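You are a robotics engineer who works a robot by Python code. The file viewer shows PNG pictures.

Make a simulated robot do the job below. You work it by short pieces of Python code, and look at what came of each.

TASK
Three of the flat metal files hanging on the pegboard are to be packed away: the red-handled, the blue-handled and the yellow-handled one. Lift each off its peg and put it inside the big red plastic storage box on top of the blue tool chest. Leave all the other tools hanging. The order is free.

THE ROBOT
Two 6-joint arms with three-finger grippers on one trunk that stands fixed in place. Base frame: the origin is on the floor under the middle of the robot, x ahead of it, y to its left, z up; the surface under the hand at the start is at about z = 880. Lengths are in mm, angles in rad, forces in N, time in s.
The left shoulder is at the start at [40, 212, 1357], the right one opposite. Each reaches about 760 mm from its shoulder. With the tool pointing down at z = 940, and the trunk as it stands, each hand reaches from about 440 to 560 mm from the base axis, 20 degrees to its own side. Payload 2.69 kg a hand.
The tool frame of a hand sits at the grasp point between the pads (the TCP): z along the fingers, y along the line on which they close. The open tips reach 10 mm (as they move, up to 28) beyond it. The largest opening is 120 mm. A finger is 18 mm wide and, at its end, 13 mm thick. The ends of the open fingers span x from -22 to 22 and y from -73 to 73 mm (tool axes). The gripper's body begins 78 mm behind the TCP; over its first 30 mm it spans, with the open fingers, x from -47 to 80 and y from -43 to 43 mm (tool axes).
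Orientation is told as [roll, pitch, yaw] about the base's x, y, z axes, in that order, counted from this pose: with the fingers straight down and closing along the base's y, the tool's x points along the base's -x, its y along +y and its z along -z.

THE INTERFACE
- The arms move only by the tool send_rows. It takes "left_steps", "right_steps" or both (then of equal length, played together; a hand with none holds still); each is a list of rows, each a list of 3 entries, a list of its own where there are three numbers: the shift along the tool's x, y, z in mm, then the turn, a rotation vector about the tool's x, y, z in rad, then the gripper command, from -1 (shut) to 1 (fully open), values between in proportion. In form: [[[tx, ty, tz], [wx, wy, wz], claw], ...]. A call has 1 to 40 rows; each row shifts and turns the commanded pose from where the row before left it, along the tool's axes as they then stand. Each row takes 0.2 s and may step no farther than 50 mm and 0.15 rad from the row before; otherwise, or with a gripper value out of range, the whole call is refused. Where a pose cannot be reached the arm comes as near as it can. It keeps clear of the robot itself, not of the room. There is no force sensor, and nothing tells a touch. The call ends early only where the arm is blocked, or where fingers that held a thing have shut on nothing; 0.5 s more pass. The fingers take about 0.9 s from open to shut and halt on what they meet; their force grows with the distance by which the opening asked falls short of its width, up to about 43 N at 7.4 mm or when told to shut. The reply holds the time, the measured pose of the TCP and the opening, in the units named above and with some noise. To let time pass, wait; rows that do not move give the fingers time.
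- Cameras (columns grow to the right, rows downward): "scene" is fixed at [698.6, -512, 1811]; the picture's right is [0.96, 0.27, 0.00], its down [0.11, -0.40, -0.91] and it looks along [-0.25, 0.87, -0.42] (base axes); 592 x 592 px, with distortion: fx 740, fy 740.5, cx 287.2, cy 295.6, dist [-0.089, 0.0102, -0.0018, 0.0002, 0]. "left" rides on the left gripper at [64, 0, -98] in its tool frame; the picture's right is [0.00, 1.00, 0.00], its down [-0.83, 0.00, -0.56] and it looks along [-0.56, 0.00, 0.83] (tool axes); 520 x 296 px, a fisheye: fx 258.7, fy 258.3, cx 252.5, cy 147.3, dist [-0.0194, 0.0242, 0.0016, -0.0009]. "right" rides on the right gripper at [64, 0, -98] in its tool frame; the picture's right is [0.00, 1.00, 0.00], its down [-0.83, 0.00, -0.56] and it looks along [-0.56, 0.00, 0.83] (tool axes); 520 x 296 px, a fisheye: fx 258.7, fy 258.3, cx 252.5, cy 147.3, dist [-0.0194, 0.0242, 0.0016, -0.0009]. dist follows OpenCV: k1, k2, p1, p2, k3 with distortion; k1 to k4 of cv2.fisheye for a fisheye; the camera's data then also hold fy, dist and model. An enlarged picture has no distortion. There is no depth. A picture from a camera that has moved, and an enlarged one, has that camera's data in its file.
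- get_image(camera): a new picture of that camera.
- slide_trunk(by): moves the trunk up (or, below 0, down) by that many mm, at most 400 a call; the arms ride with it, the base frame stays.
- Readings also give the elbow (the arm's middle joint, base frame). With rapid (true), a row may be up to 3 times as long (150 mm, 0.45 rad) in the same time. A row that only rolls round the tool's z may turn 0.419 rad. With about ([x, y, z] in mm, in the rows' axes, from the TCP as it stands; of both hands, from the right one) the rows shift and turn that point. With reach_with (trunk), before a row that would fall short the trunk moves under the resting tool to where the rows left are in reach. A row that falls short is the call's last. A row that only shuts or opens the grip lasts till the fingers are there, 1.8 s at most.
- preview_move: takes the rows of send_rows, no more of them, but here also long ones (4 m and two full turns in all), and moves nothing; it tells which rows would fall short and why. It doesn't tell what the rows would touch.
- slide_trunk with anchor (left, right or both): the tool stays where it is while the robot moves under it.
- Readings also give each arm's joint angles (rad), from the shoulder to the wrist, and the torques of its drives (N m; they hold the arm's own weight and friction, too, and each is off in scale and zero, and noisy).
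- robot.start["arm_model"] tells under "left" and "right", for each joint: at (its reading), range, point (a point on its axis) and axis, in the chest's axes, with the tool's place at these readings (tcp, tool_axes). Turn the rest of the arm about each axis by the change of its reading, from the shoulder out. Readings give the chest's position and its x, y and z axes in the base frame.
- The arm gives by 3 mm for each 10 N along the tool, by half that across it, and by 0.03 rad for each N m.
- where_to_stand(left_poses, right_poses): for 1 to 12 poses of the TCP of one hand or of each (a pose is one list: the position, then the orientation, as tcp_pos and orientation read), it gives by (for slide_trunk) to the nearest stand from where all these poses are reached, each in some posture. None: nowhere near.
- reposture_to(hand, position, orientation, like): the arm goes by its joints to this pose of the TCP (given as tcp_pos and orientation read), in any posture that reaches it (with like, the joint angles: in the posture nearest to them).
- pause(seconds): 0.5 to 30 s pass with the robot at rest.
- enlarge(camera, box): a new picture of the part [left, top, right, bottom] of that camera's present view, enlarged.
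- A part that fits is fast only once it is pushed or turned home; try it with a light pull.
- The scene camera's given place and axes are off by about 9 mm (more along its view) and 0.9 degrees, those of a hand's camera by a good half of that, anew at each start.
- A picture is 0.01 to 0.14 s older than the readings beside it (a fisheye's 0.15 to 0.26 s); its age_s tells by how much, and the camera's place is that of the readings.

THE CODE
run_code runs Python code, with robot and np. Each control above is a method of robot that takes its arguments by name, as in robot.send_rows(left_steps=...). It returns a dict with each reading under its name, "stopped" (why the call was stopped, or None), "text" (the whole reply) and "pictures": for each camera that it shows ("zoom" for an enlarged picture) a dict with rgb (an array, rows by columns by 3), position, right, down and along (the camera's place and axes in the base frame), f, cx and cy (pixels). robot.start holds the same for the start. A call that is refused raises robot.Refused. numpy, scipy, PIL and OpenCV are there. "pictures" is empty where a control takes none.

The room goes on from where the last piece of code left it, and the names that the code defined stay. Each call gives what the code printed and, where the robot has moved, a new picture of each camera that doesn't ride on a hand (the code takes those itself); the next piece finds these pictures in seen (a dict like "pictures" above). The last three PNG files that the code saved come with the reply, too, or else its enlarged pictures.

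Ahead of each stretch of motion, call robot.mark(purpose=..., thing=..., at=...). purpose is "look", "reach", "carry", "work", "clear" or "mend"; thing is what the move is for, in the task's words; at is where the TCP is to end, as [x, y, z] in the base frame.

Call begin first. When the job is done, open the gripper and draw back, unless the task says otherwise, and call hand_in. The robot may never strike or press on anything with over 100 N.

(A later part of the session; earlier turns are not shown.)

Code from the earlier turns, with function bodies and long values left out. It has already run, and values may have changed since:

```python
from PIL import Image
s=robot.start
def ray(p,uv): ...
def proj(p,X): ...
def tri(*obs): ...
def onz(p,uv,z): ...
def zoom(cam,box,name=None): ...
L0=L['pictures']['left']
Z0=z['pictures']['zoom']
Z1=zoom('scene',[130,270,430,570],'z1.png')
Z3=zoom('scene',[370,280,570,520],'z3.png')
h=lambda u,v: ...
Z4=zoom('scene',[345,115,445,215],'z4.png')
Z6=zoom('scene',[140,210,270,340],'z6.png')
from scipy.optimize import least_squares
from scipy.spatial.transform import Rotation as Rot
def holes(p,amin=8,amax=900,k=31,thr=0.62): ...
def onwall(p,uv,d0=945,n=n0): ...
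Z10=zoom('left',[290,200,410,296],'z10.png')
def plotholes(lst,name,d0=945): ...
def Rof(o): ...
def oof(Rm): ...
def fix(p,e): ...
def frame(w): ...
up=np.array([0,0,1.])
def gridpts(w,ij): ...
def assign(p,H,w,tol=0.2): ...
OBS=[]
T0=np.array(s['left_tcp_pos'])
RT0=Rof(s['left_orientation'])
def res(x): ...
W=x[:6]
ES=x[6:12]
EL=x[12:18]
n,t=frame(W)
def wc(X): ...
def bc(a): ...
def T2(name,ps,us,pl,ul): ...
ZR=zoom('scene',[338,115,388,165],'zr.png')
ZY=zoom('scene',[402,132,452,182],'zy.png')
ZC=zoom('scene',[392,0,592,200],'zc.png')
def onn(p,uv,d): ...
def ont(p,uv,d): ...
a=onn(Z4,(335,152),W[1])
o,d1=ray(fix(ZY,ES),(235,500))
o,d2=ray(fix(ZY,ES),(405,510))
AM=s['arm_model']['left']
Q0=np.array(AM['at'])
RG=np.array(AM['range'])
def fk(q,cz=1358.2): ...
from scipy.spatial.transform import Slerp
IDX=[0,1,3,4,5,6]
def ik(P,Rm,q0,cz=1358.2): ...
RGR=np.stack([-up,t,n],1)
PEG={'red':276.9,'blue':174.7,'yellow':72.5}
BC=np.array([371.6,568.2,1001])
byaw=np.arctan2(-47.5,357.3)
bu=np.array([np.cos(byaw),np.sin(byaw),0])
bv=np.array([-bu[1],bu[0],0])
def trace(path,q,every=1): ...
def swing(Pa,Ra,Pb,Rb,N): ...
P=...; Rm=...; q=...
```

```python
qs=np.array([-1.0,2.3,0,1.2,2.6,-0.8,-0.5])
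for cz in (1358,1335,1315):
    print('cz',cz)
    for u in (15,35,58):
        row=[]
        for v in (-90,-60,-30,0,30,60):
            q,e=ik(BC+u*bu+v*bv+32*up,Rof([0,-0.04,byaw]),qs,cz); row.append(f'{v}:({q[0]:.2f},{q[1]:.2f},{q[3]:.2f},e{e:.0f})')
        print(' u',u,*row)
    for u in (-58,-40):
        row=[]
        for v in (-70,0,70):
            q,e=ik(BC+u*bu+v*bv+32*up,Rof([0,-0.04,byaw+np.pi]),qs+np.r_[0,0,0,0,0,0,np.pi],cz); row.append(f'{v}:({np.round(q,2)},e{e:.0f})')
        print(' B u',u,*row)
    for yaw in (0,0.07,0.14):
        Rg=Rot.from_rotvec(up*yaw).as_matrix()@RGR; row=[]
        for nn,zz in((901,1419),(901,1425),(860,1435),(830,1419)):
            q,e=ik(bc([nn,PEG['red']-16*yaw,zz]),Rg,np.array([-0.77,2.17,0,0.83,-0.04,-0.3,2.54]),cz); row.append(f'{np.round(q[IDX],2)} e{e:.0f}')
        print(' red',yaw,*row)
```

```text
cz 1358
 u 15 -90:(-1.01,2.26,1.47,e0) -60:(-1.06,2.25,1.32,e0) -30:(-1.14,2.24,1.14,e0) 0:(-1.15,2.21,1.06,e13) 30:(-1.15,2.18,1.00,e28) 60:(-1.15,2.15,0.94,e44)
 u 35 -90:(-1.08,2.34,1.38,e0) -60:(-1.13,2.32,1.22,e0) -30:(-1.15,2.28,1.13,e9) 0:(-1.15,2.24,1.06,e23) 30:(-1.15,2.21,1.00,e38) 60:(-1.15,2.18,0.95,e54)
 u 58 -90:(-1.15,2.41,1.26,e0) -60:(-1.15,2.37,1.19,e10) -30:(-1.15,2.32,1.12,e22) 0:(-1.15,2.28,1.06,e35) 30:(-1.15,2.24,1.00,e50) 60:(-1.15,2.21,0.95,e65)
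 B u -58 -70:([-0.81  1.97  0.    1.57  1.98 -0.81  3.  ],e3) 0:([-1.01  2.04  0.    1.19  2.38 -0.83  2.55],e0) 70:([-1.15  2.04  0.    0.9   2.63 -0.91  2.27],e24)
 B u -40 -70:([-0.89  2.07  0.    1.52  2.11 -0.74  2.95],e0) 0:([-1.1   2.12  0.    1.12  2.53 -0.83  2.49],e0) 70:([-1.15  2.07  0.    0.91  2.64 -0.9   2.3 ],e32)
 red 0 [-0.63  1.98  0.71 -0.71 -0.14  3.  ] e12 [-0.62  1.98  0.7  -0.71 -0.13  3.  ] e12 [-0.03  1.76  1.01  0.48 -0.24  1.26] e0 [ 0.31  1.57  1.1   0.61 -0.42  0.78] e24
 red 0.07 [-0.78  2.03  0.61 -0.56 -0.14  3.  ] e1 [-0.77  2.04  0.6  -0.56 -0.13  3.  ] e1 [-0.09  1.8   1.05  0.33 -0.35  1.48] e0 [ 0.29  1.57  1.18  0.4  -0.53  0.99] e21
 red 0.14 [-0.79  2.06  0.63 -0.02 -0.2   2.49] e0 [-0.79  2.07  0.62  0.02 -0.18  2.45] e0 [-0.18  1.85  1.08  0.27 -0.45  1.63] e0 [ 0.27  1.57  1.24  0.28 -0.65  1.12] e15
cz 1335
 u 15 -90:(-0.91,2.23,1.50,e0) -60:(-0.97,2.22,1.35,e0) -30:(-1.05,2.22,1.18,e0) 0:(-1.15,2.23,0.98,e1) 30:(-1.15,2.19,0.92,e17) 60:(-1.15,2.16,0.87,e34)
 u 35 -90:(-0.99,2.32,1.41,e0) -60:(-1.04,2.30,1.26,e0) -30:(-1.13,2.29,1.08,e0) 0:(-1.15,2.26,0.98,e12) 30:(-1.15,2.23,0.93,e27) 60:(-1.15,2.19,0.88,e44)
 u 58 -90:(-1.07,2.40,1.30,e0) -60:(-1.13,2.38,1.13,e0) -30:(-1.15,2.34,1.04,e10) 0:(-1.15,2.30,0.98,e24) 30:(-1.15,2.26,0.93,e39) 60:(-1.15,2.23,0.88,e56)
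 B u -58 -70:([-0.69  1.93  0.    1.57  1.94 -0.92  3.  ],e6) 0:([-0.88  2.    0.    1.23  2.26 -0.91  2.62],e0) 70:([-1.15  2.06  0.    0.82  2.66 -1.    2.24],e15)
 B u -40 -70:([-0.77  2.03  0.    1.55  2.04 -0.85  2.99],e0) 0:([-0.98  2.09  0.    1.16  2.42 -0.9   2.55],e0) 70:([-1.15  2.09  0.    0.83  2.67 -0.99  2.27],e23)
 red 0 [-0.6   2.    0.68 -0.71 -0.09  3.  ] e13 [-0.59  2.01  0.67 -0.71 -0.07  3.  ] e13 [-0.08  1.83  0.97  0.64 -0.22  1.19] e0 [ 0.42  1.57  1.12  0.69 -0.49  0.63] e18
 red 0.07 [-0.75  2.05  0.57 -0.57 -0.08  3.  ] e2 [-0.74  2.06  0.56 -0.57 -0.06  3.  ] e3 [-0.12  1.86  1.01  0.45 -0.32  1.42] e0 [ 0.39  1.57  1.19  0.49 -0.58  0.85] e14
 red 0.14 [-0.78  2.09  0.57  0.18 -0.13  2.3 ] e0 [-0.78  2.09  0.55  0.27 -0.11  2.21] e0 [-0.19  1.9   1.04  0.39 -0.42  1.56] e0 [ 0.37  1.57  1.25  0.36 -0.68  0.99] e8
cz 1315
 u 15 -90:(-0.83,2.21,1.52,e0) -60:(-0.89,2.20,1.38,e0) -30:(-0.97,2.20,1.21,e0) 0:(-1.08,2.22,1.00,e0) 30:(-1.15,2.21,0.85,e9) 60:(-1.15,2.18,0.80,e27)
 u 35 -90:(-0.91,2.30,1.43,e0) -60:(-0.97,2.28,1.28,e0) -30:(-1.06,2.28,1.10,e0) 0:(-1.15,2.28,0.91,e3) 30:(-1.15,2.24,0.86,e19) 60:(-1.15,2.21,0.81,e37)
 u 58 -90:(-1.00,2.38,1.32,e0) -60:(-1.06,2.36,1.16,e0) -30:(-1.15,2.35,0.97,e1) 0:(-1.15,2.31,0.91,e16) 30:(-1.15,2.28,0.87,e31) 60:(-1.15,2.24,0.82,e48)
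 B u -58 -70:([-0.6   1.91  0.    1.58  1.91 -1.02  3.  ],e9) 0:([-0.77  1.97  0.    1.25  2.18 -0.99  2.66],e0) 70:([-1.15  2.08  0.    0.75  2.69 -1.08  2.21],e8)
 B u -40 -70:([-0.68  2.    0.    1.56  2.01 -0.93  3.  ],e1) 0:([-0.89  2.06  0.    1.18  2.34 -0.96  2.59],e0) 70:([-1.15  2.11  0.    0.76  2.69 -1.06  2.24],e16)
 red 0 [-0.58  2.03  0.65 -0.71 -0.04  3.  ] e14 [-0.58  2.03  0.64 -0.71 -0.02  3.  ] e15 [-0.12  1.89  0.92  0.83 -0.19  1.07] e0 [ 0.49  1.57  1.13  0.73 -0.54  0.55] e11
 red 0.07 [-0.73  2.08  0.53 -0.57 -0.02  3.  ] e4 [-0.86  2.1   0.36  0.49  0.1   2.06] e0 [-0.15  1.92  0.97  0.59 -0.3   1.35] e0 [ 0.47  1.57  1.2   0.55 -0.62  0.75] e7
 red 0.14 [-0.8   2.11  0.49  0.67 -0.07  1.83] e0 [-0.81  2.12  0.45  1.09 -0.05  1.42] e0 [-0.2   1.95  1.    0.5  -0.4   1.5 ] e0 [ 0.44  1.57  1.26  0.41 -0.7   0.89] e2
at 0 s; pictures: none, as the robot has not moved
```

```python
qd=np.array([1.0,0.9,0,1.2,0.6,-0.8,-0.5])
qst=np.array(s['left_joint angles'])
for c in PEG:
    print(c)
    for nn,zz in((810,1420),(850,1420),(901,1420),(862,1436)):
        q,e=ik(bc([nn,PEG[c],zz]),RGR,qd); print(' ',nn,np.round(q,2),round(e,1),np.round(wc(fk(q)[2][3])))
for c in ('yellow','blue'):
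    q1,e=ik(bc([810,PEG[c],1420]),RGR,qd); print(c)
    for a in np.linspace(0,1,9):
        p_,r_,pts=fk(qst+(q1-qst)*a); print('  ',np.round(wc(p_)),np.round(wc(r_[:,2]),2),'wr',np.round(wc(pts[5])),'el',np.round(wc(pts[3])))
for u,v in [(58,-70),(45,-10),(25,45),(25,35)]:
    for dz in (32,100,170):
        for roll in (0,0.12):
            q,e=ik(BC+u*bu+v*bv+dz*up,Rof([roll,0.04,byaw]),qd); print(u,v,dz,roll,np.round(q,2),round(e,1))
print(Rof([0.12,0.04,byaw]))
```

```text
red
  810 [ 0.36  1.57  0.    1.14  0.61 -0.49  0.75] 42.5 [ 403.  311. 1368.]
  850 [ 0.29  1.57  0.    1.07  0.6  -0.37  0.8 ] 5.6 [ 404.  311. 1366.]
  901 [ 1.35  1.12  0.    0.49  0.81 -0.45 -0.54] 0.0 [ 457.  216. 1357.]
  862 [ 0.76  1.36  0.    0.99  0.71 -0.53  0.21] 0.0 [ 425.  280. 1333.]
blue
  810 [ 0.24  1.57  0.    1.54  0.24 -0.79  1.23] 3.6 [ 404.  310. 1365.]
  850 [ 0.74  1.18  0.    1.29  0.26 -0.75  0.57] 0.0 [ 437.  247. 1296.]
  901 [ 1.15  0.98  0.    0.83  0.27 -0.56  0.12] 0.0 [ 463.  180. 1317.]
  862 [ 0.92  1.1   0.    1.19  0.27 -0.75  0.38] 0.0 [ 449.  221. 1300.]
yellow
  810 [ 0.83  0.91  0.    1.56 -0.02 -1.06  0.58] 0.0 [ 448.  179. 1257.]
  850 [ 0.97  0.83  0.    1.3  -0.05 -0.89  0.46] 0.0 [ 458.  149. 1270.]
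  901 [ 1.24  0.74  0.    0.84 -0.12 -0.61  0.32] 0.0 [ 469.  112. 1313.]
  862 [ 1.08  0.8   0.    1.19 -0.06 -0.85  0.38] 0.0 [ 463.  134. 1287.]
yellow
   [ 498.   62. 1337.] [ 0. -0. -1.] wr [ 498.   62. 1557.] el [ 338.  241. 1574.]
   [ 561.   86. 1336.] [ 0.22 -0.08 -0.97] wr [ 512.  103. 1550.] el [ 351.  280. 1536.]
   [ 620.  105. 1338.] [ 0.43 -0.14 -0.89] wr [ 526.  135. 1535.] el [ 364.  307. 1491.]
   [ 674.  117. 1342.] [ 0.61 -0.18 -0.78] wr [ 540.  157. 1513.] el [ 379.  320. 1442.]
   [ 721.  123. 1350.] [ 0.75 -0.19 -0.63] wr [ 554.  165. 1488.] el [ 395.  318. 1392.]
   [ 758.  123. 1360.] [ 0.87 -0.17 -0.47] wr [ 568.  161. 1463.] el [ 411.  301. 1346.]
   [ 787.  114. 1375.] [ 0.94 -0.13 -0.3 ] wr [ 579.  143. 1442.] el [ 426.  271. 1307.]
   [ 804.   97. 1394.] [ 0.99 -0.07 -0.15] wr [ 587.  113. 1427.] el [ 439.  229. 1277.]
   [ 810.   72. 1420.] [ 1. -0. -0.] wr [ 590.   72. 1420.] el [ 448.  179. 1257.]
blue
   [ 498.   62. 1337.] [ 0. -0. -1.] wr [ 498.   62. 1557.] el [ 338.  241. 1574.]
   [ 560.   81. 1335.] [ 0.22 -0.01 -0.98] wr [ 512.   84. 1550.] el [ 349.  261. 1553.]
   [ 619.   99. 1340.] [ 0.43 -0.02 -0.9 ] wr [ 525.  104. 1539.] el [ 359.  277. 1530.]
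   [ 672.  116. 1351.] [ 0.61 -0.03 -0.79] wr [ 538.  122. 1526.] el [ 368.  291. 1505.]
   [ 717.  133. 1365.] [ 0.76 -0.02 -0.65] wr [ 550.  138. 1509.] el [ 377.  302. 1479.]
   [ 753.  148. 1381.] [ 0.87 -0.01 -0.5 ] wr [ 562.  151. 1490.] el [ 385.  309. 1451.]
   [ 781.  161. 1397.] [ 0.94 -0.   -0.33] wr [ 573.  162. 1469.] el [ 392.  313. 1423.]
   [ 801.  170. 1411.] [ 0.99  0.01 -0.16] wr [ 583.  168. 1446.] el [ 398.  313. 1394.]
   [ 813.  173. 1421.] [ 1.  0. -0.] wr [ 592.  172. 1421.] el [ 404.  310. 1365.]
58 -70 32 0 [ 0.73  0.69  0.    1.05  0.5  -1.9  -0.48] 0.0
58 -70 32 0.12 [ 0.66  0.67  0.    1.19  0.41 -1.91 -0.43] 0.0
58 -70 100 0 [ 0.88  0.71  0.    1.02  0.47 -2.01 -0.52] 17.9
58 -70 100 0.12 [ 0.79  0.7   0.    1.19  0.41 -2.01 -0.47] 20.3
58 -70 170 0 [ 0.7   0.93  0.    1.36  0.85 -2.01 -0.32] 65.8
58 -70 170 0.12 [ 1.24  0.62  0.    0.71  0.08 -2.01 -0.69] 49.8
45 -10 32 0 [ 0.92  0.74  0.    0.64  0.4  -1.72 -0.72] 0.0
45 -10 32 0.12 [ 0.77  0.74  0.    0.9   0.39 -1.76 -0.61] 0.0
45 -10 100 0 [ 1.    0.78  0.    0.78  0.39 -1.93 -0.7 ] 0.0
45 -10 100 0.12 [ 0.87  0.78  0.    1.    0.38 -1.95 -0.61] 0.0
45 -10 170 0 [ 1.27  0.76  0.    0.63  0.19 -2.01 -0.79] 8.7
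45 -10 170 0.12 [ 1.17  0.75  0.    0.79  0.18 -2.01 -0.76] 17.5
25 45 32 0 [ 1.16  0.8   0.    0.21  0.26 -1.48 -0.91] 14.8
25 45 32 0.12 [ 1.04  0.79  0.    0.4   0.26 -1.51 -0.84] 0.0
25 45 100 0 [ 1.33  0.82  0.    0.21  0.14 -1.63 -0.93] 7.6
25 45 100 0.12 [ 1.06  0.83  0.    0.63  0.27 -1.76 -0.82] 0.0
25 45 170 0 [ 1.52  0.82  0.    0.21  0.   -1.76 -0.95] 7.4
25 45 170 0.12 [ 1.24  0.83  0.    0.64  0.15 -1.91 -0.88] 0.0
25 35 32 0 [ 1.16  0.79  0.    0.21  0.26 -1.49 -0.9 ] 8.3
25 35 32 0.12 [ 0.91  0.79  0.    0.6   0.34 -1.61 -0.77] 0.0
25 35 100 0 [ 1.33  0.81  0.    0.21  0.14 -1.64 -0.92] 1.1
25 35 100 0.12 [ 0.98  0.84  0.    0.76  0.33 -1.82 -0.77] 0.0
25 35 170 0 [ 1.52  0.81  0.    0.21  0.   -1.77 -0.94] 0.9
25 35 170 0.12 [ 1.17  0.84  0.    0.76  0.21 -1.97 -0.83] 0.0
[[-0.99   0.136 -0.024]
 [ 0.132  0.984  0.124]
 [ 0.04   0.12  -0.992]]
at 0 s; pictures: none, as the robot has not moved
```

```python
pre=bc([815,PEG['yellow'],1420]); q1,e=ik(pre,RGR,qd)
robot.mark(purpose='reach',thing='yellow-handled file',at=bc([901,PEG['yellow'],1420]).tolist())
r=robot.reposture_to(hand='left',position=pre.tolist(),orientation=oof(RGR).tolist(),like=q1.tolist())
print(r['text']); print(wc(r['left_tcp_pos']),oof(RGR))
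g=robot.get_image(camera='left'); L1=g['pictures']['left']
Image.fromarray(L1['rgb']).resize((1040,592),Image.BICUBIC).save('l.png')
```

```text
solution.py:74: UserWarning: Gimbal lock detected. Setting third angle to zero since it is not possible to uniquely determine all angles.
time: 2.4
left_tcp_pos: [526.6, 625.9, 1419.6]
left_orientation: [-1.014, -1.57, 1.799]
left_grip_width: 120.0
left_joint angles: [-0.473, 2.243, 0.0, 1.527, 0.253, -0.846, 2.185]
left_joint torques: [8.52, 8.03, -0.3, -2.61, -0.57, -0.95, 0.0]
left_elbow: [148.4, 440.2, 1505.4]
right_tcp_pos: [553.1, -212.1, 1136.1]
right_orientation: [-0.001, 0.003, 0.001]
right_grip_width: 120.0
right_joint angles: [1.215, 0.0, 0.0, 0.794, 0.0, -2.007, 0.0]
right_joint torques: [16.06, 0.14, 1.94, 6.3, -0.1, -0.23, 0.1]
right_elbow: [322.5, -213.8, 1282.1]
trunk travel left (down, up): [-484.0, 13.0]
chest position: [0.6, -0.2, 1358.2]
chest axes: [[1.0, 0.0, -0.0004], [0.0, 1.0, -0.0002], [0.0004, 0.0002, 1.0]]
[ 814.82    71.596 1419.6  ] [ 0.784 -1.571  0.   ]
at 2 s; pictures: scene, l.png
```

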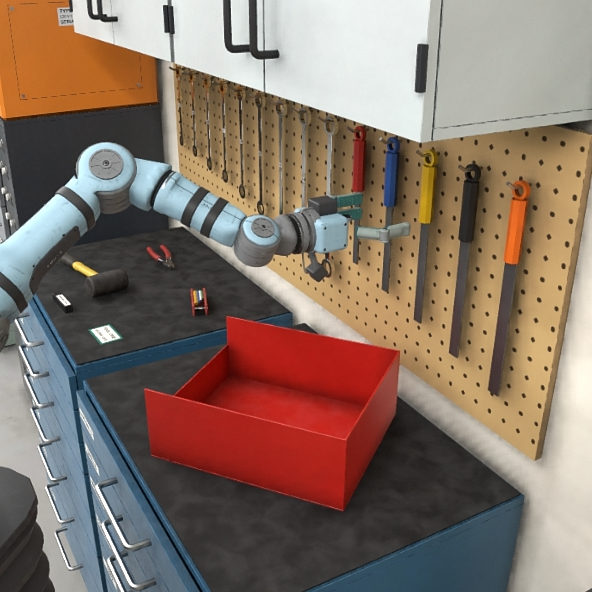

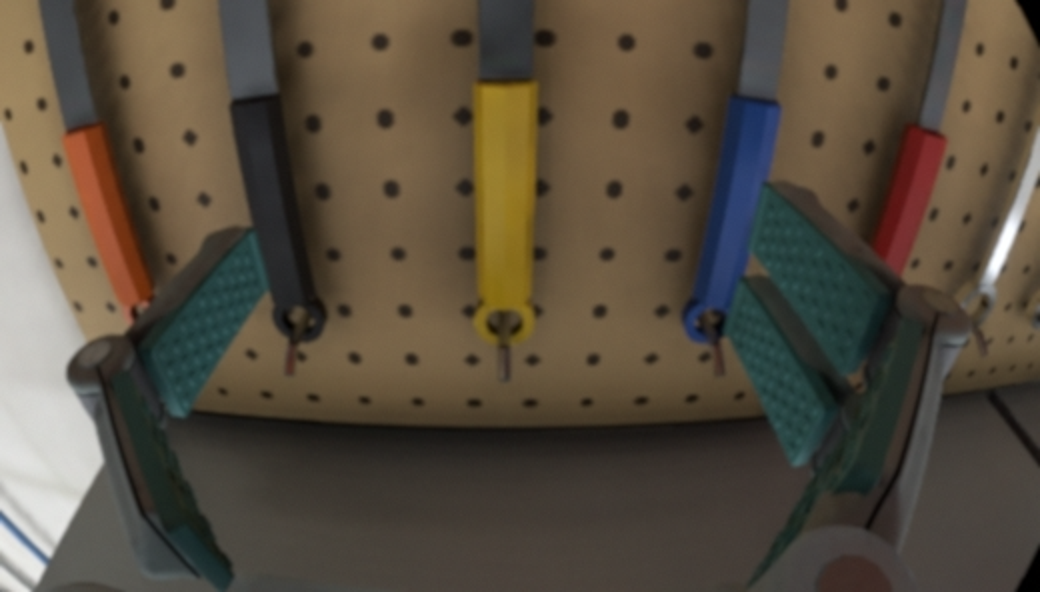

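```python
import warnings; warnings.filterwarnings('ignore')
print(q1)
r1=r
A1=zoom('left',[150,0,360,210],'a1.png')
A2=zoom('left',[222,135,282,195],'a2.png')
A3=zoom('scene',[295,170,425,300],'a3.png')
A4=zoom('left',[340,0,500,160])
A5=zoom('left',[10,0,170,160])
for p in (A1,A4,A5):
    H=holes(p,k=41,thr=0.7); q=fix(p,EL); X=np.atleast_2d(onwall(q,H,W[1],n))
    f=np.stack([(X@t-W[2])/W[4],(X[:,2]-W[3])/W[5]],1); d=(f-np.round(f))*33.5
    print(len(H),np.median(d,0),d.std(0))
```

```text
[ 0.845  0.9    0.     1.528 -0.027 -1.039  0.561]
36 [-3.219 -0.858] [0.257 0.786]
28 [-4.707 -1.837] [3.477 1.38 ]
28 [-4.37  -0.624] [1.414 0.82 ]
at 2 s; pictures: a1.png, a2.png, a3.png
```

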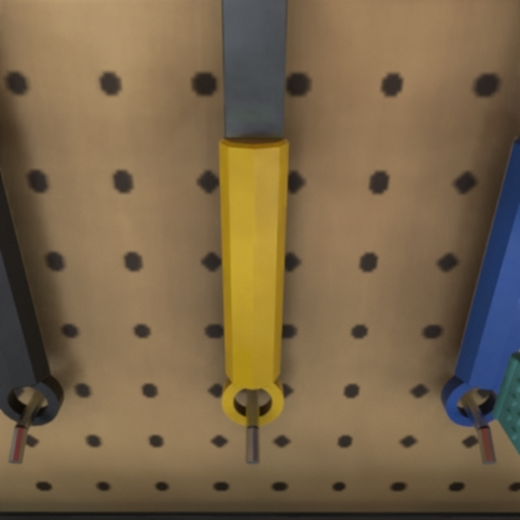

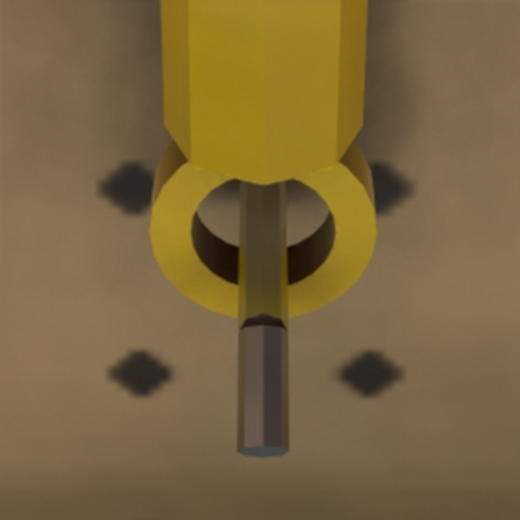

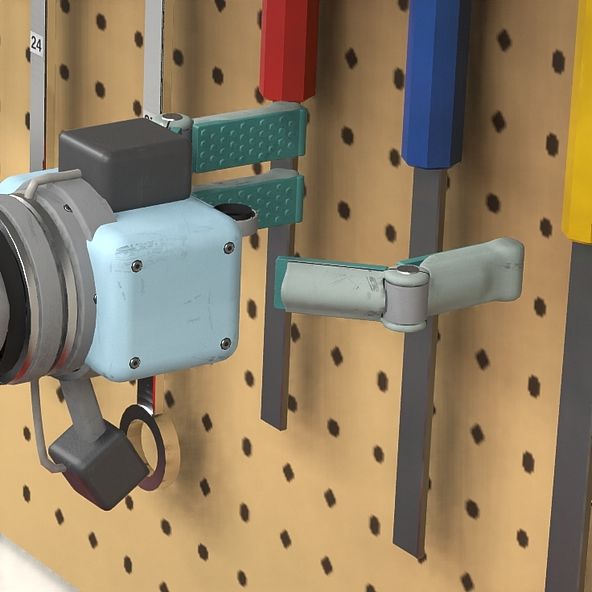

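```python
F1=zoom('left',[90,95,170,175],'f1.png')
F2=zoom('left',[335,80,435,180],'f2.png')
F3=zoom('scene',[330,182,380,232],'f3.png')
g=robot.get_image(camera='left'); print(g.keys())
T1=np.array(r1['left_tcp_pos']);RT1=Rof(r1['left_orientation']); print(RT1.T@RGR)
for a in [(9,-60,10),(-9,-60,10)]: print(a,proj(fix(F1,EL),T1+RT1@a))
for a in [(21.5,60,10),(3.5,60,10),(-3.5,60,10),(-21.5,60,10)]: print(a,proj(fix(F2,EL),T1+RT1@a),proj(fix(F3,ES),T1+RT1@a))
for p in (L1,A1,A2,F1,F2): print(p['position'],p['right'],p['down'],p['along'],p['f'],p['cx'],p['cy'])
```

```text
dict_keys(['stopped', 'text', 'taken', 'pictures'])
[[ 1.    -0.001 -0.   ]
 [ 0.001  1.    -0.001]
 [ 0.     0.001  1.   ]]
(9, -60, 10) [289.354 163.604]
(-9, -60, 10) [340.465 326.06 ]
(21.5, 60, 10) [211.333 124.626] [372.406 430.369]
(3.5, 60, 10) [166.122 261.482] [377.518 311.471]
(-3.5, 60, 10) [150.549 308.621] [379.523 264.842]
(-21.5, 60, 10) [114.735 417.033] [384.722 143.916]
[ 457.3  557.2 1355.7] [-0.706  0.708  0.002] [-0.392 -0.394  0.831] [0.589 0.587 0.556] 258.7 252.5 147.3
[ 457.3  557.2 1355.7] [-0.706  0.708  0.002] [-0.392 -0.394  0.831] [0.589 0.587 0.556] 529.8 252.8 373.0
[ 457.3  557.2 1355.7] [-0.706  0.708  0.002] [-0.392 -0.394  0.831] [0.589 0.587 0.556] 1939.9 263.7 124.2
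[ 457.3  557.2 1355.7] [-0.706  0.708  0.002] [-0.392 -0.394  0.831] [0.589 0.587 0.556] 1264.1 938.5 332.0
[ 457.3  557.2 1355.7] [-0.706  0.708  0.002] [-0.392 -0.394  0.831] [0.589 0.587 0.556] 945.2 -313.2 340.5
at 2 s; pictures: f1.png, f2.png, f3.png
```

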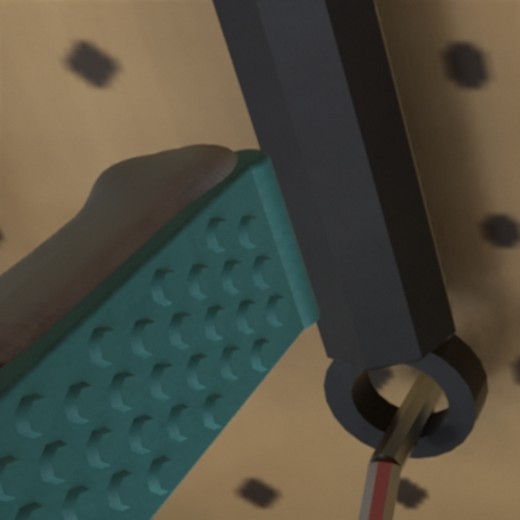

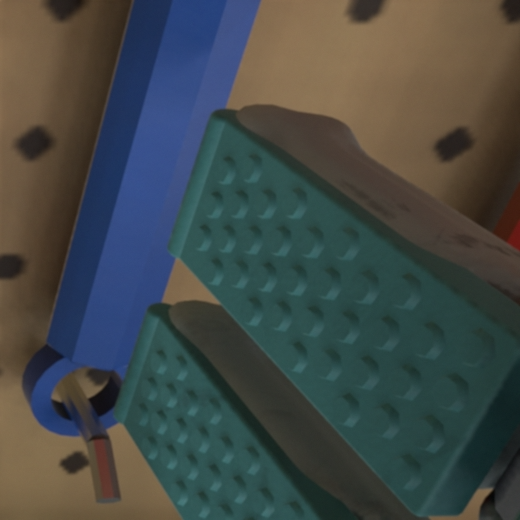

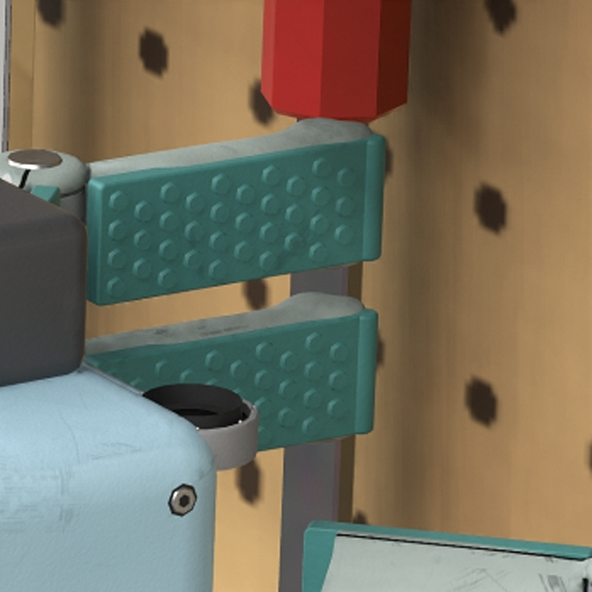

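```python
OB=[(c,p,H,ij,(0 if c=='l' else None)) for c,p,H,ij in OBS]
w_=W.copy(); w_[2]-=4; w_[3]-=1
for p in (A1,A4,A5):
    H=holes(p,k=41,thr=0.7); Hh,ij=assign(fix(p,EL),H,w_,0.15); OB.append(('l',p,Hh,ij,1)); print(len(Hh))
CAMR=np.stack([[0,1,0],[-0.831,0,-0.556],[-0.556,0,0.831]],1); CAMR=CAMR/np.linalg.norm(CAMR,axis=0); CAMP=np.array([64,0,-98.])
def atpose(p,P,Rm):
    q=dict(p); q['position']=P+Rm@CAMP; q['right'],q['down'],q['along']=(Rm@CAMR).T; return q
POSES=[(T0,RT0),(T1,RT1)]
fl=[(F1,9,-1,(267,152)),(F1,-9,-1,(320,320)),(F2,22,1,(212,112)),(F2,4,1,(168,253)),(F2,-4,1,(149,306)),(F2,-22,1,(114,419))]
fs=[(Z6,0,22,1,(292,394)),(Z6,0,-22,1,(415,405)),(F3,1,22,1,(371,431)),(F3,1,4,1,(376,309)),(F3,1,-4,1,(379,259)),(F3,1,-22,1,(383,135))]
def res2(x):
    w=x[:6];es=x[6:12];el=x[12:18];y0,z0=x[18:20];r=[]
    PS=[(P+x[20+6*k:23+6*k],Rot.from_rotvec(x[23+6*k:26+6*k]).as_matrix()@Rm) for k,(P,Rm) in enumerate(POSES)]
    for c,p,H,ij,k in OB:
        q=fix(p,es) if c=='s' else fix(atpose(p,*PS[k]),el); r.append(((proj(q,gridpts(w,ij))-H)/1.0).ravel())
    for p,xx,sg,uv in fl: r.append((proj(fix(atpose(p,np.zeros(3),np.eye(3)),el),[xx,sg*y0,z0])-uv)/3)
    for p,k,xx,sg,uv in fs: r.append((proj(fix(p,es),PS[k][0]+PS[k][1]@[xx,sg*y0,z0])-uv)/3)
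    r.append([(y0-60)/1,(z0-10)/1,(w[4]-w[5])/0.3])
    for k in range(len(POSES)): r.append(x[20+6*k:26+6*k]/np.array([.7,.7,.7,.003,.003,.003]))
    r.append(es/np.array([5,5,8,.009,.009,.009])); r.append(el/np.array([3,3,4,.005,.005,.005]))
    return np.concatenate(r)
sol=least_squares(res2,np.r_[W,ES,EL,60,10,np.zeros(12)],loss='soft_l1',x_scale='jac')
x=sol.x; print(x[:6],x[6:12],x[12:18],x[18:20],x[20:],np.median(np.abs(sol.fun)),sol.fun[-51:],sep='\n')
print(np.sqrt(np.diag(np.linalg.inv(sol.jac.T@sol.jac)))[:6])
W=x[:6];ES=x[6:12];EL=x[12:18]; n,t=frame(W); RGR=np.stack([-up,t,n],1)
P1=(T1+x[26:29],Rot.from_rotvec(x[29:32]).as_matrix()@RT1); print('hand',wc(T1),wc(P1[0]))
for nm,p,root,bend,tip in [('red',ZR,(360,171),(186,193),(120,151)),('blue',Z4,(335,152),(244,165),(211,144)),('yellow',ZY,(441,249),(251,279),(182,234))]:
    a=onn(p,root,W[1]); print(nm,a,ont(p,bend,a[1]),ont(p,tip,a[1]))
T2('yellow tip',ZY,(182,234),atpose(A2,*P1),(263,451))
T2('blue tip',Z4,(211,144),atpose(F2,*P1),(108,500))
T2('yellow ring front centre',ZY,(313,311),atpose(A2,*P1),(263,229))
print('handle axis t', wc(onwall(fix(atpose(A1,*P1),EL),(254,200),917,n)), wc(onwall(fix(atpose(A1,*P1),EL),(219,140),917,n)), wc(onwall(fix(atpose(A1,*P1),EL),(289,140),917,n)))
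```

```text
36
26
28
[   0.781  933.658 -209.12  1112.243   33.363   33.353]
[-5.197 -2.715  3.558 -0.004  0.002  0.003]
[ 1.185  1.385  5.202 -0.002 -0.003 -0.004]
[60.36   9.863]
[ 0.223 -0.343  0.137 -0.005 -0.005 -0.003 -0.136  0.314 -0.172 -0.002
  0.001  0.002]
0.21447962781883234
[-0.04   0.821  0.113 -0.153 -0.637 -1.219 -0.969 -1.602 -0.509 -1.011
 -0.609 -2.108 -0.277 -0.601 -0.863  0.5   -1.74  -1.228 -1.663 -0.315
 -1.882 -1.472 -1.441 -0.597  0.36  -0.137  0.035  0.319 -0.489  0.196
 -1.503 -1.78  -0.922 -0.194  0.448 -0.245 -0.693  0.259  0.762 -1.039
 -0.543  0.445 -0.43   0.22   0.321  0.395  0.462  1.301 -0.428 -0.511
 -0.886]
[0.003 1.507 2.356 1.421 0.128 0.129]
hand [ 814.63    73.728 1419.6  ] [ 814.755   74.047 1419.428]
red [ 933.658  277.77  1509.649] [ 900.514  277.77  1509.794] [ 887.813  277.77  1517.743]
blue [ 933.658  175.919 1510.047] [ 900.283  175.919 1510.052] [ 887.88   175.919 1517.705]
yellow [ 933.658   74.094 1510.09 ] [ 899.939   74.094 1510.059] [ 887.169   74.094 1517.958]
yellow tip [ 577.573  678.553 1517.742] [ 887.899   75.232 1517.742] [0.2, 0.2]
blue tip [ 506.279  750.716 1517.651] [ 888.076  176.673 1517.651] [0.3, 0.3]
yellow ring front centre [ 594.922  695.824 1503.744] [ 912.379   75.283 1503.744] [0.1, 0.1]
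handle axis t [ 917.      75.523 1414.974] [ 917.      63.331 1394.556] [ 917.      87.507 1394.47 ]
at 2 s; pictures: none, as the robot has not moved
```

```python
PEG={'red':278.3,'blue':176.5,'yellow':75.1}
CMD=[pre.copy(),Rof([0.784,-np.pi/2,0])]; CMD[1]=np.stack([-up,np.array([-np.sin(.7838),np.cos(.7838),0]),np.array([np.cos(.7838),np.sin(.7838),0])],1)
gw=lambda w:w/60-1
def torows(path,start=None):
    P,Rm=start or CMD; rows=[]
    for Pn,Rn,g in path:
        rows.append([(Rm.T@(Pn-P)).tolist(),Rot.from_matrix(Rm.T@Rn).as_rotvec().tolist(),float(g)]);P,Rm=Pn,Rn
    return rows
def go(path,**kw):
    r=robot.send_rows(left_steps=torows(path),**kw)
    CMD[0],CMD[1]=path[-1][0].copy(),path[-1][1].copy()
    P=np.array(r['left_tcp_pos']);Rm=Rof(r['left_orientation'])
    print('stopped',r['stopped'],'t',r['time'],'tcp',P,'wc',wc(P),'err',wc(P-CMD[0]),'rot err',Rot.from_matrix(CMD[1].T@Rm).as_rotvec(),'grip',r['left_grip_width'],'\n q',r['left_joint angles'],'tau',r['left_joint torques'],'chest',r['chest position'])
    return r
ZG=1417
def approach(c):
    return [(bc([nn,PEG[c],ZG]),RGR,gw(w)) for nn,w in [(835,95),(860,72),(882,56),(895,50),(901,50)]]
def unhook(c):
    return [(bc([901-dn,PEG[c],ZG+dz]),RGR,-1) for dn,dz in [(0,3),(2,6),(9,6.3),(16,7.8),(22,9.7),(28,11.5),(35,13.5),(48,16)]]
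pa=approach('yellow')+unhook('yellow')
Rp=Rof([0,-0.04,byaw]); pl=BC+54*bu-85*bv+32*up
pa+=[(a,b,-1) for a,b in swing(pa[-1][0],RGR,pl+170*up,Rp,16)]
pa+=[(a,b,-1) for a,b in swing(pa[-1][0],Rp,pl,Rp,5)]
print(robot.preview_move(left_steps=torows(pa))['text'])
for u,v in [(35,-25),(15,35)]:
    print(robot.preview_move(left_steps=torows(pa+[(BC+u*bu+v*bv+32*up,Rp,-1)]))['text'])
```

```text
every row is in reach
left hand would fall short: row 35 (row 35: joint 1 at its end (1 is at the shoulder); short by 31.0 mm and 0.0 rad; another posture of the arm reaches the last pose; with reach_with the robot looks for a place from which the rows are in reach)
left hand would fall short: row 35 (row 35: joint 1 at its end (1 is at the shoulder); short by 95.0 mm and 0.0 rad; another posture of the arm reaches the last pose; with reach_with the robot looks for a place from which the rows are in reach)
at 2 s; pictures: scene
```

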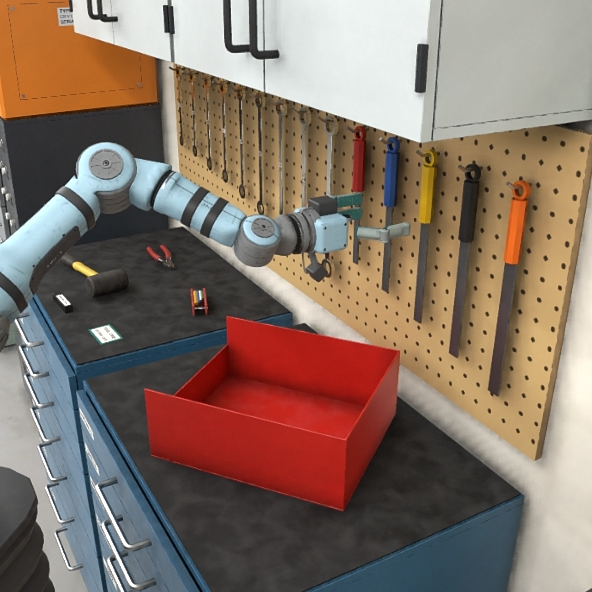

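```python
robot.mark(purpose='reach',thing='yellow-handled file',at=bc([901,PEG['yellow'],ZG]).tolist())
r=go(approach('yellow'))
G1=zoom('left',[170,90,340,260],'g1.png')
G2=zoom('scene',[370,140,470,240],'g2.png')
```

```text
stopped None t 4.4 tcp [ 587.6  686.6 1417. ] wc [ 900.685   73.887 1417.   ] err [-0.315 -1.213  0.   ] rot err [ 0.002  0.    -0.003] grip 49.7 
 q [-0.916, 2.395, 0.0, 0.857, 0.33, -0.426, 2.412] tau [10.89, 5.22, -0.31, -3.83, -0.26, -1.13, -0.02] chest [0.4, -0.1, 1358.2]
at 4 s; pictures: scene, g1.png, g2.png
```

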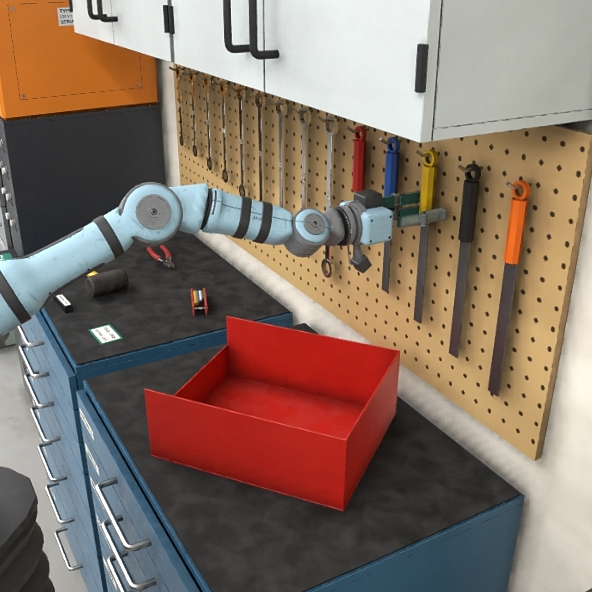

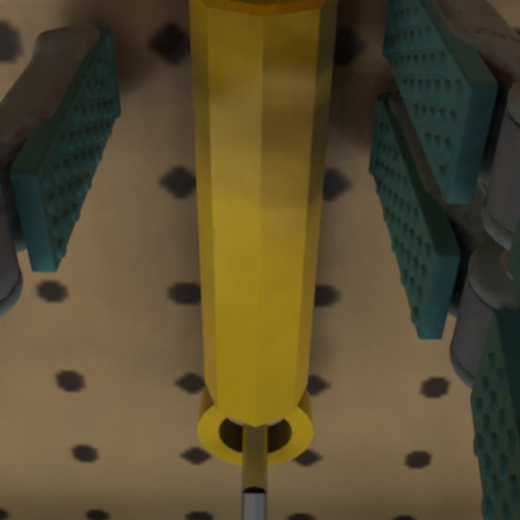

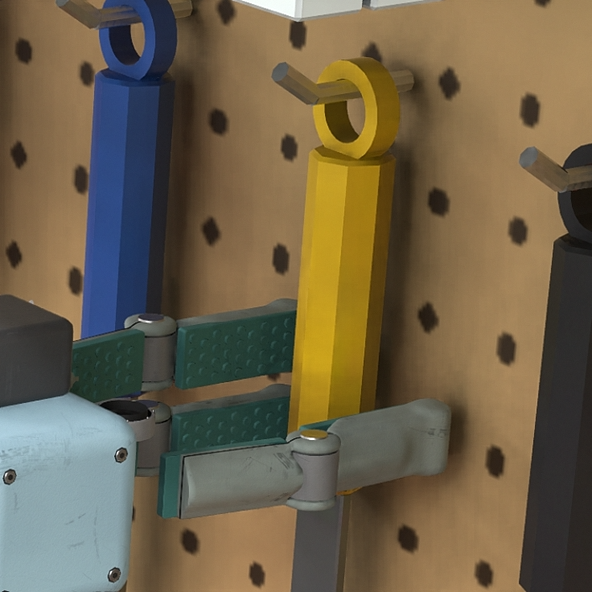

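```python
def intool(p): return fix(atpose(p,np.zeros(3),np.eye(3)),EL)
ey=np.array([0,1.,0]);ez=np.array([0,0,1.])
print('tip',onwall(intool(G1),(121,115),-24.9,ey),onwall(intool(G1),(370,170),24.9,ey),'handle',onwall(intool(G1),(262,80),16.5,ez),'ring',onwall(intool(G1),(255,431),11.5,ez))
PEG['yellow']+=1.8
r=go([(bc([901,PEG['yellow'],ZG]),RGR,gw(38)),(bc([901,PEG['yellow'],ZG]),RGR,-1)])
G1=zoom('left',[170,90,340,260],'g1.png')
G2=zoom('scene',[370,140,470,240],'g2.png')
```

```text
tip [ -8.779 -24.9    27.043] [-20.181  24.9    25.   ] handle [ 4.283  2.629 16.5  ] ring [-86.667   1.87   11.5  ]
stopped None t 5.1 tcp [ 586.   688.9 1417. ] wc [ 901.168   76.647 1417.   ] err [ 0.168 -0.253  0.   ] rot err [ 0.001 -0.001 -0.004] grip 23.4 
 q [-0.92, 2.391, 0.0, 0.85, 0.323, -0.421, 2.419] tau [10.16, 5.59, -0.29, -3.71, -0.17, -1.07, -0.02] chest [0.3, -0.3, 1358.2]
at 5 s; pictures: scene, g1.png, g2.png
```

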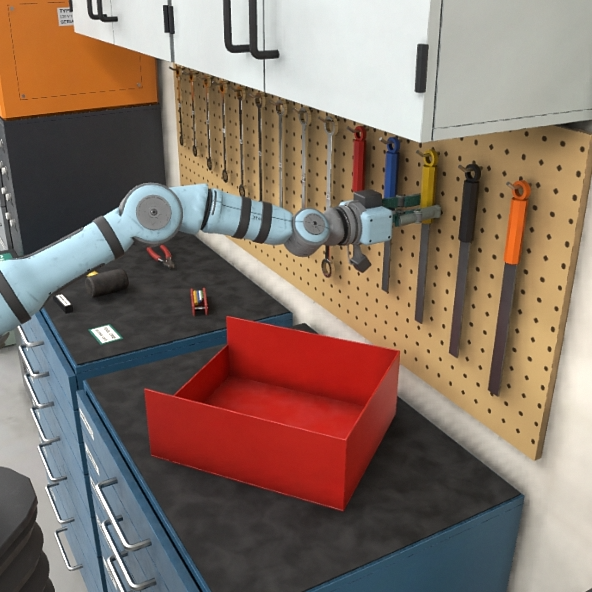

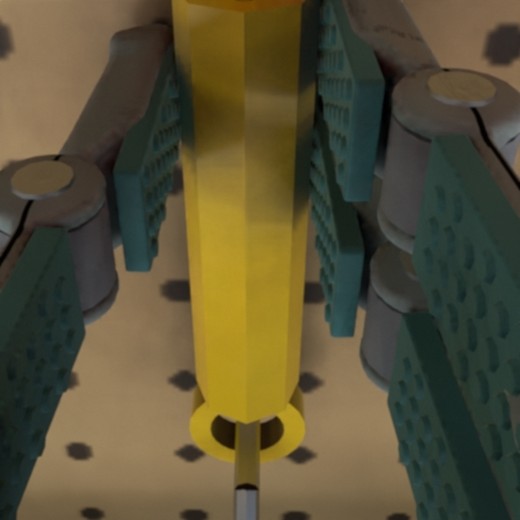

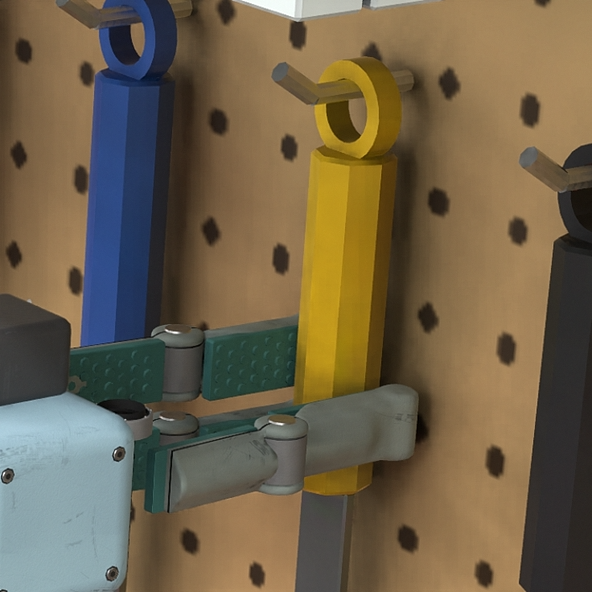

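```python
robot.mark(purpose='carry',thing='yellow-handled file',at=pl.tolist())
r=go(unhook('yellow'))
G1=zoom('left',[150,50,360,260],'g1.png')
G2=zoom('scene',[300,125,500,325],'g2.png')
```

```text
stopped None t 7.3 tcp [ 552.2  655.8 1432.3] wc [ 853.861   76.938 1432.3  ] err [ 0.861  0.038 -0.7  ] rot err [-0.001  0.002 -0.005] grip 23.4 
 q [-0.613, 2.318, 0.0, 1.262, 0.298, -0.651, 2.25] tau [9.63, 8.19, -0.28, -3.65, -0.59, -1.4, 0.04] chest [0.4, 0.1, 1358.2]
at 7 s; pictures: scene, g1.png, g2.png
```

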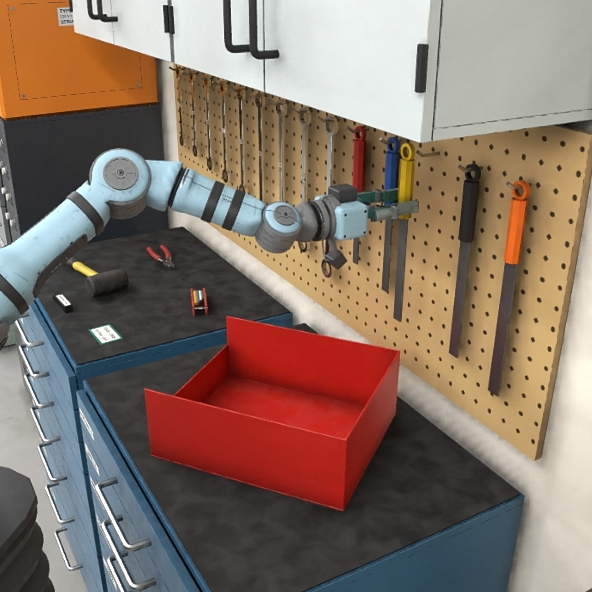

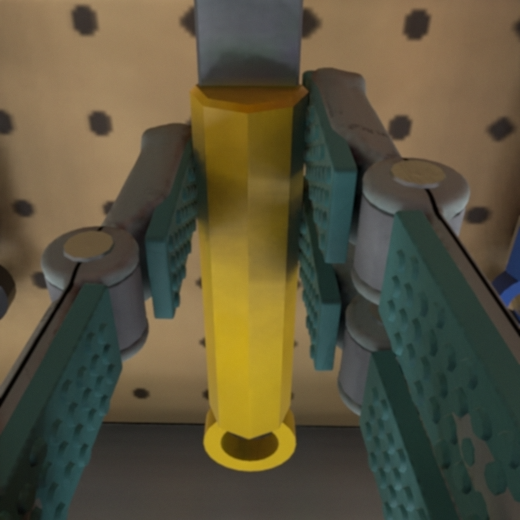

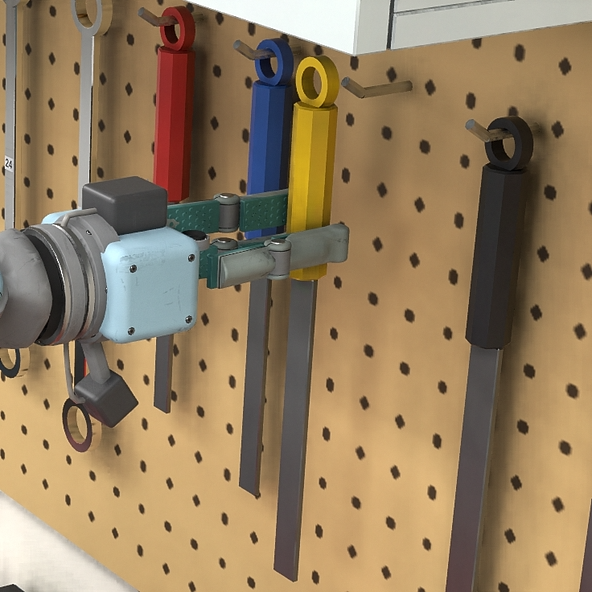

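```python
P0=(T0+x[20:23],Rot.from_rotvec(x[23:26]).as_matrix()@RT0)
B1=T2('box near right top',Z1,(425,330),atpose(L0,*P0),h(505,387))
B3=T2('box back left top',Z1,(192,90),atpose(L0,*P0),h(997,29))
CC=T2('chest corner',Z3,(420,524),atpose(Z10,*P0),(25,141))
zr=(B1[2]+B3[2])/2
C4=np.array([onz(fix(Z1,ES),uv,zr) for uv in [(33,232),(425,330),(529,157),(192,90)]]); print(C4)
e=(C4[1]-C4[0]+C4[2]-C4[3])/2; byaw=np.arctan2(e[1],e[0]); bu=e/np.linalg.norm(e); bv=np.cross(up,bu)
HU=np.linalg.norm(e)/2; HV=((C4[2]+C4[3]-C4[0]-C4[1])@bv)/4
bot=[onwall(fix(Z1,ES),uv,C4[:2].mean(0)@bv,bv) for uv in [(45,364),(419,472)]]; print(bot)
print('inner floor corner',onwall(fix(Z1,ES),(197,206),C4[2:].mean(0)@bv-2,bv),'low wall top',onwall(fix(Z1,ES),(194,146),C4[2:].mean(0)@bv-2,bv))
BC=C4.mean(0); BC[2]=np.mean([b[2] for b in bot]); HB=zr-BC[2]; print(BC,byaw,HU,HV,HB)
def bx(X): X=np.array(X)-BC; return np.stack([X@bu,X@bv,X[...,2]],-1)
Pn,Rn=np.array(r['left_tcp_pos']),Rof(r['left_orientation'])
for uv in [(286,577),(316,56)]: print('in tool',Rn.T@(bc(ont(G2,uv,wc(Pn)[1]-1.5))-Pn))
def boxd(B,lo,hi): return np.linalg.norm(np.maximum(0,np.maximum(np.array(lo)-B,B-np.array(hi))),axis=1).min()
def bodypts(Lb):
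    f=[(xx,yy,17.5) for xx in np.linspace(-101,Lb,30) for yy in(-13,13)] if Lb else []
    g=[(xx,yy,zz) for xx in(-47,0,47) for yy in(-45,45) for zz in(-78,-110,-150)]+[(xx,yy,zz) for xx in(60,95) for yy in(-20,20) for zz in(-90,-130)]+[(-72,yy,zz) for yy in(-25,25) for zz in(-85,-135)]+[(xx,yy,zz) for xx in(-22,22) for yy,zz in((-36,28),(36,28),(-46,-25),(46,-25))]
    return np.array(f+g,float)
def clear(path,Lb,q=None,cz=1358.2):
    q=np.array(r['left_joint angles']) if q is None else q; Pp,Rp_=CMD
    for k,(P,Rm,g) in enumerate(path):
        X=P+bodypts(Lb)@Rm.T; B=bx(X)
        d=[boxd(B,(-HU,-HV,0),(HU,-HV+3,HB)),boxd(B,(-HU,HV-3,0),(HU,HV,HB)),boxd(B,(HU-3,-HV,0),(HU,HV,HB)),boxd(B,(-HU,-HV,0),(-HU+3,HV,0.6*HB))]
        q,e=ik(P,Rm,q,cz)
        print(k,np.round(bx(P)),'near/far/back/front',np.round(d),'zmin',round(B[:,2].min()),'nmax',round((X@n).max()),'step',round(np.linalg.norm(P-Pp)),round(Rot.from_matrix(Rp_.T@Rm).magnitude(),3),np.round(q[IDX],2),round(e,1)); Pp,Rp_=P,Rm
def bez(pts,a):
    pts=[np.array(p,float) for p in pts]
    while len(pts)>1: pts=[p+(q-p)*a for p,q in zip(pts,pts[1:])]
    return pts[0]
def curve(ctrl,Ra,Rb,ga,gb,r0=0,r1=1,ms=38,mr=0.135):
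    sl=Slerp([0,1],Rot.from_matrix([Ra,Rb])); A=np.linspace(0,1,400); ang=Rot.from_matrix(Ra.T@Rb).magnitude()
    def f(a):
        b=np.clip((a-r0)/(r1-r0),0,1); return 0.5*b+0.5*(3*b*b-2*b**3)
    Ps=np.array([bez(ctrl,a) for a in A]); c=np.r_[0,np.cumsum(np.maximum(np.linalg.norm(np.diff(Ps,axis=0),axis=1)/ms,np.diff(f(A))*ang/mr))]
    N=int(np.ceil(c[-1]+1)); wts=np.r_[0.5,np.ones(N-2),0.5]; cs=np.cumsum(wts)/wts.sum()
    return [(bez(ctrl,a),sl(min(1,float(f(a)))).as_matrix(),ga+(gb-ga)*a) for a in np.interp(cs*c[-1],c,A)]
Rp=Rof([0,-0.04,byaw]); pl=BC+55*bu-80*bv+33*up; hov=pl+125*up
pc=curve([CMD[0],CMD[0]-70*n-10*up,hov+130*up,hov],CMD[1],Rp,-1,-1,0.03,0.95)
clear(pc+[(pl+60*up,Rp,-1),(pl,Rp,-1)],217)
```

```text
box near right top [ 529.588  395.023 1142.628] [ 654.203  -92.333 1142.628] [1.2, 1.2]
box back left top [ 214.198  740.241 1142.442] [ 673.28   374.874 1142.442] [0.4, 0.4]
chest corner [ 807.388  513.382 1001.788] [ 934.813 -203.865 1001.788] [0.5, 0.5]
[[ 174.834  444.812 1142.535]
 [ 530.115  396.733 1142.535]
 [ 570.614  691.199 1142.535]
 [ 214.193  739.469 1142.535]]
[array([ 173.76 ,  444.967, 1001.534]), array([ 529.733,  396.776, 1001.231])]
inner floor corner [ 215.29   737.293 1003.827] low wall top [ 214.652  737.379 1077.421]
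[ 372.439  568.053 1001.383] -0.13455997472229686 179.5485164950512 148.6276589327455 141.15257524286733
in tool [215.844  -0.334  17.554]
in tool [-101.878   -2.07    12.823]
0 [157.  98. 428.] near/far/back/front [234.  76.  69. 344.] zmin 210 nmax 867 step 16 0.042 [-0.53  2.28  1.37  0.32 -0.68  2.15] 0.0
1 [143.  78. 417.] near/far/back/front [222.  85.  73. 313.] zmin 200 nmax 847 step 26 0.132 [-0.38  2.21  1.49  0.47 -0.65  1.86] 0.0
2 [133.  60. 405.] near/far/back/front [193. 101.  93. 279.] zmin 191 nmax 836 step 24 0.132 [-0.26  2.17  1.57  0.68 -0.64  1.56] 0.0
3 [123.  44. 392.] near/far/back/front [167. 120. 120. 247.] zmin 184 nmax 827 step 23 0.132 [-0.18  2.13  1.61  0.9  -0.65  1.27] 0.0
4 [114.  29. 378.] near/far/back/front [144. 138. 145. 217.] zmin 179 nmax 817 step 23 0.132 [-0.13  2.12  1.63  1.13 -0.68  1.01] 0.0
5 [106.  14. 363.] near/far/back/front [125. 155. 164. 190.] zmin 176 nmax 808 step 23 0.132 [-0.11  2.12  1.63  1.34 -0.72  0.79] 0.0
6 [ 98.   0. 347.] near/far/back/front [108. 171. 175. 166.] zmin 175 nmax 798 step 23 0.132 [-0.11  2.14  1.61  1.53 -0.76  0.59] 0.0
7 [ 90. -13. 330.] near/far/back/front [ 94. 184. 165. 145.] zmin 175 nmax 787 step 23 0.132 [-0.14  2.16  1.59  1.7  -0.8   0.42] 0.0
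8 [ 83. -26. 311.] near/far/back/front [ 83. 195. 155. 129.] zmin 175 nmax 775 step 24 0.132 [-0.19  2.18  1.56  1.86 -0.85  0.27] 0.0
9 [ 76. -39. 291.] near/far/back/front [ 74. 190. 143. 116.] zmin 176 nmax 762 step 25 0.132 [-0.25  2.22  1.52  2.01 -0.89  0.13] 0.0
10 [ 70. -51. 269.] near/far/back/front [ 68. 187. 127. 105.] zmin 176 nmax 748 step 26 0.132 [-0.34  2.25  1.47  2.14 -0.94 -0.  ] 0.0
11 [ 64. -62. 244.] near/far/back/front [ 63. 186. 108.  96.] zmin 174 nmax 734 step 28 0.132 [-0.44  2.28  1.42  2.27 -0.98 -0.13] 0.0
12 [ 59. -73. 213.] near/far/back/front [ 55. 186.  69.  85.] zmin 167 nmax 719 step 33 0.132 [-0.57  2.32  1.36  2.39 -1.01 -0.25] 0.0
13 [ 55. -79. 177.] near/far/back/front [ 31. 188.  29.  68.] zmin 148 nmax 708 step 37 0.11 [-0.72  2.36  1.29  2.51 -1.02 -0.37] 0.0
14 [ 55. -80. 158.] near/far/back/front [ 30. 184.  20.  50.] zmin 129 nmax 707 step 19 0.0 [-0.76  2.35  1.31  2.51 -0.97 -0.36] 0.0
15 [ 55. -80.  93.] near/far/back/front [ 20. 180.  20.  15.] zmin 64 nmax 707 step 65 0.0 [-0.95  2.36  1.3   2.58 -0.8  -0.41] 0.0
16 [ 55. -80.  33.] near/far/back/front [ 20. 180.  20.  15.] zmin 4 nmax 707 step 60 0.0 [-1.15  2.4   1.23  2.73 -0.67 -0.51] 0.7
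at 7 s; pictures: none, as the robot has not moved
```

```python
robot.mark(purpose='carry',thing='yellow-handled file',at=pl.tolist())
r=go(pc)
def hand(name='l.png'):
    p=robot.get_image(camera='left')['pictures']['left']; Image.fromarray(p['rgb']).resize((1040,592),Image.BICUBIC).save(name); return p
L2=hand()
G2=zoom('scene',[130,270,430,570],'g2.png')
Pn,Rn=np.array(r['left_tcp_pos']),Rof(r['left_orientation'])
print(proj(fix(G2,ES),[Pn+Rn@[216,0,17.5],Pn+Rn@[-101,0,17.5]]))
```

```text
stopped None t 10.7 tcp [ 415.2  481.5 1157.8] wc [ 633.855   49.614 1157.8  ] err [-0.645  0.783 -1.583] rot err [ 0.001 -0.003 -0.003] grip 23.4 
 q [-0.756, 2.349, 0.0, 1.321, 2.496, -0.963, -0.353] tau [9.67, 5.59, -0.4, -2.39, -0.01, 0.16, 0.05] chest [0.3, 0.2, 1358.2]
[[ 92.983 209.801]
 [425.432 274.781]]
at 11 s; pictures: scene, l.png, g2.png
```

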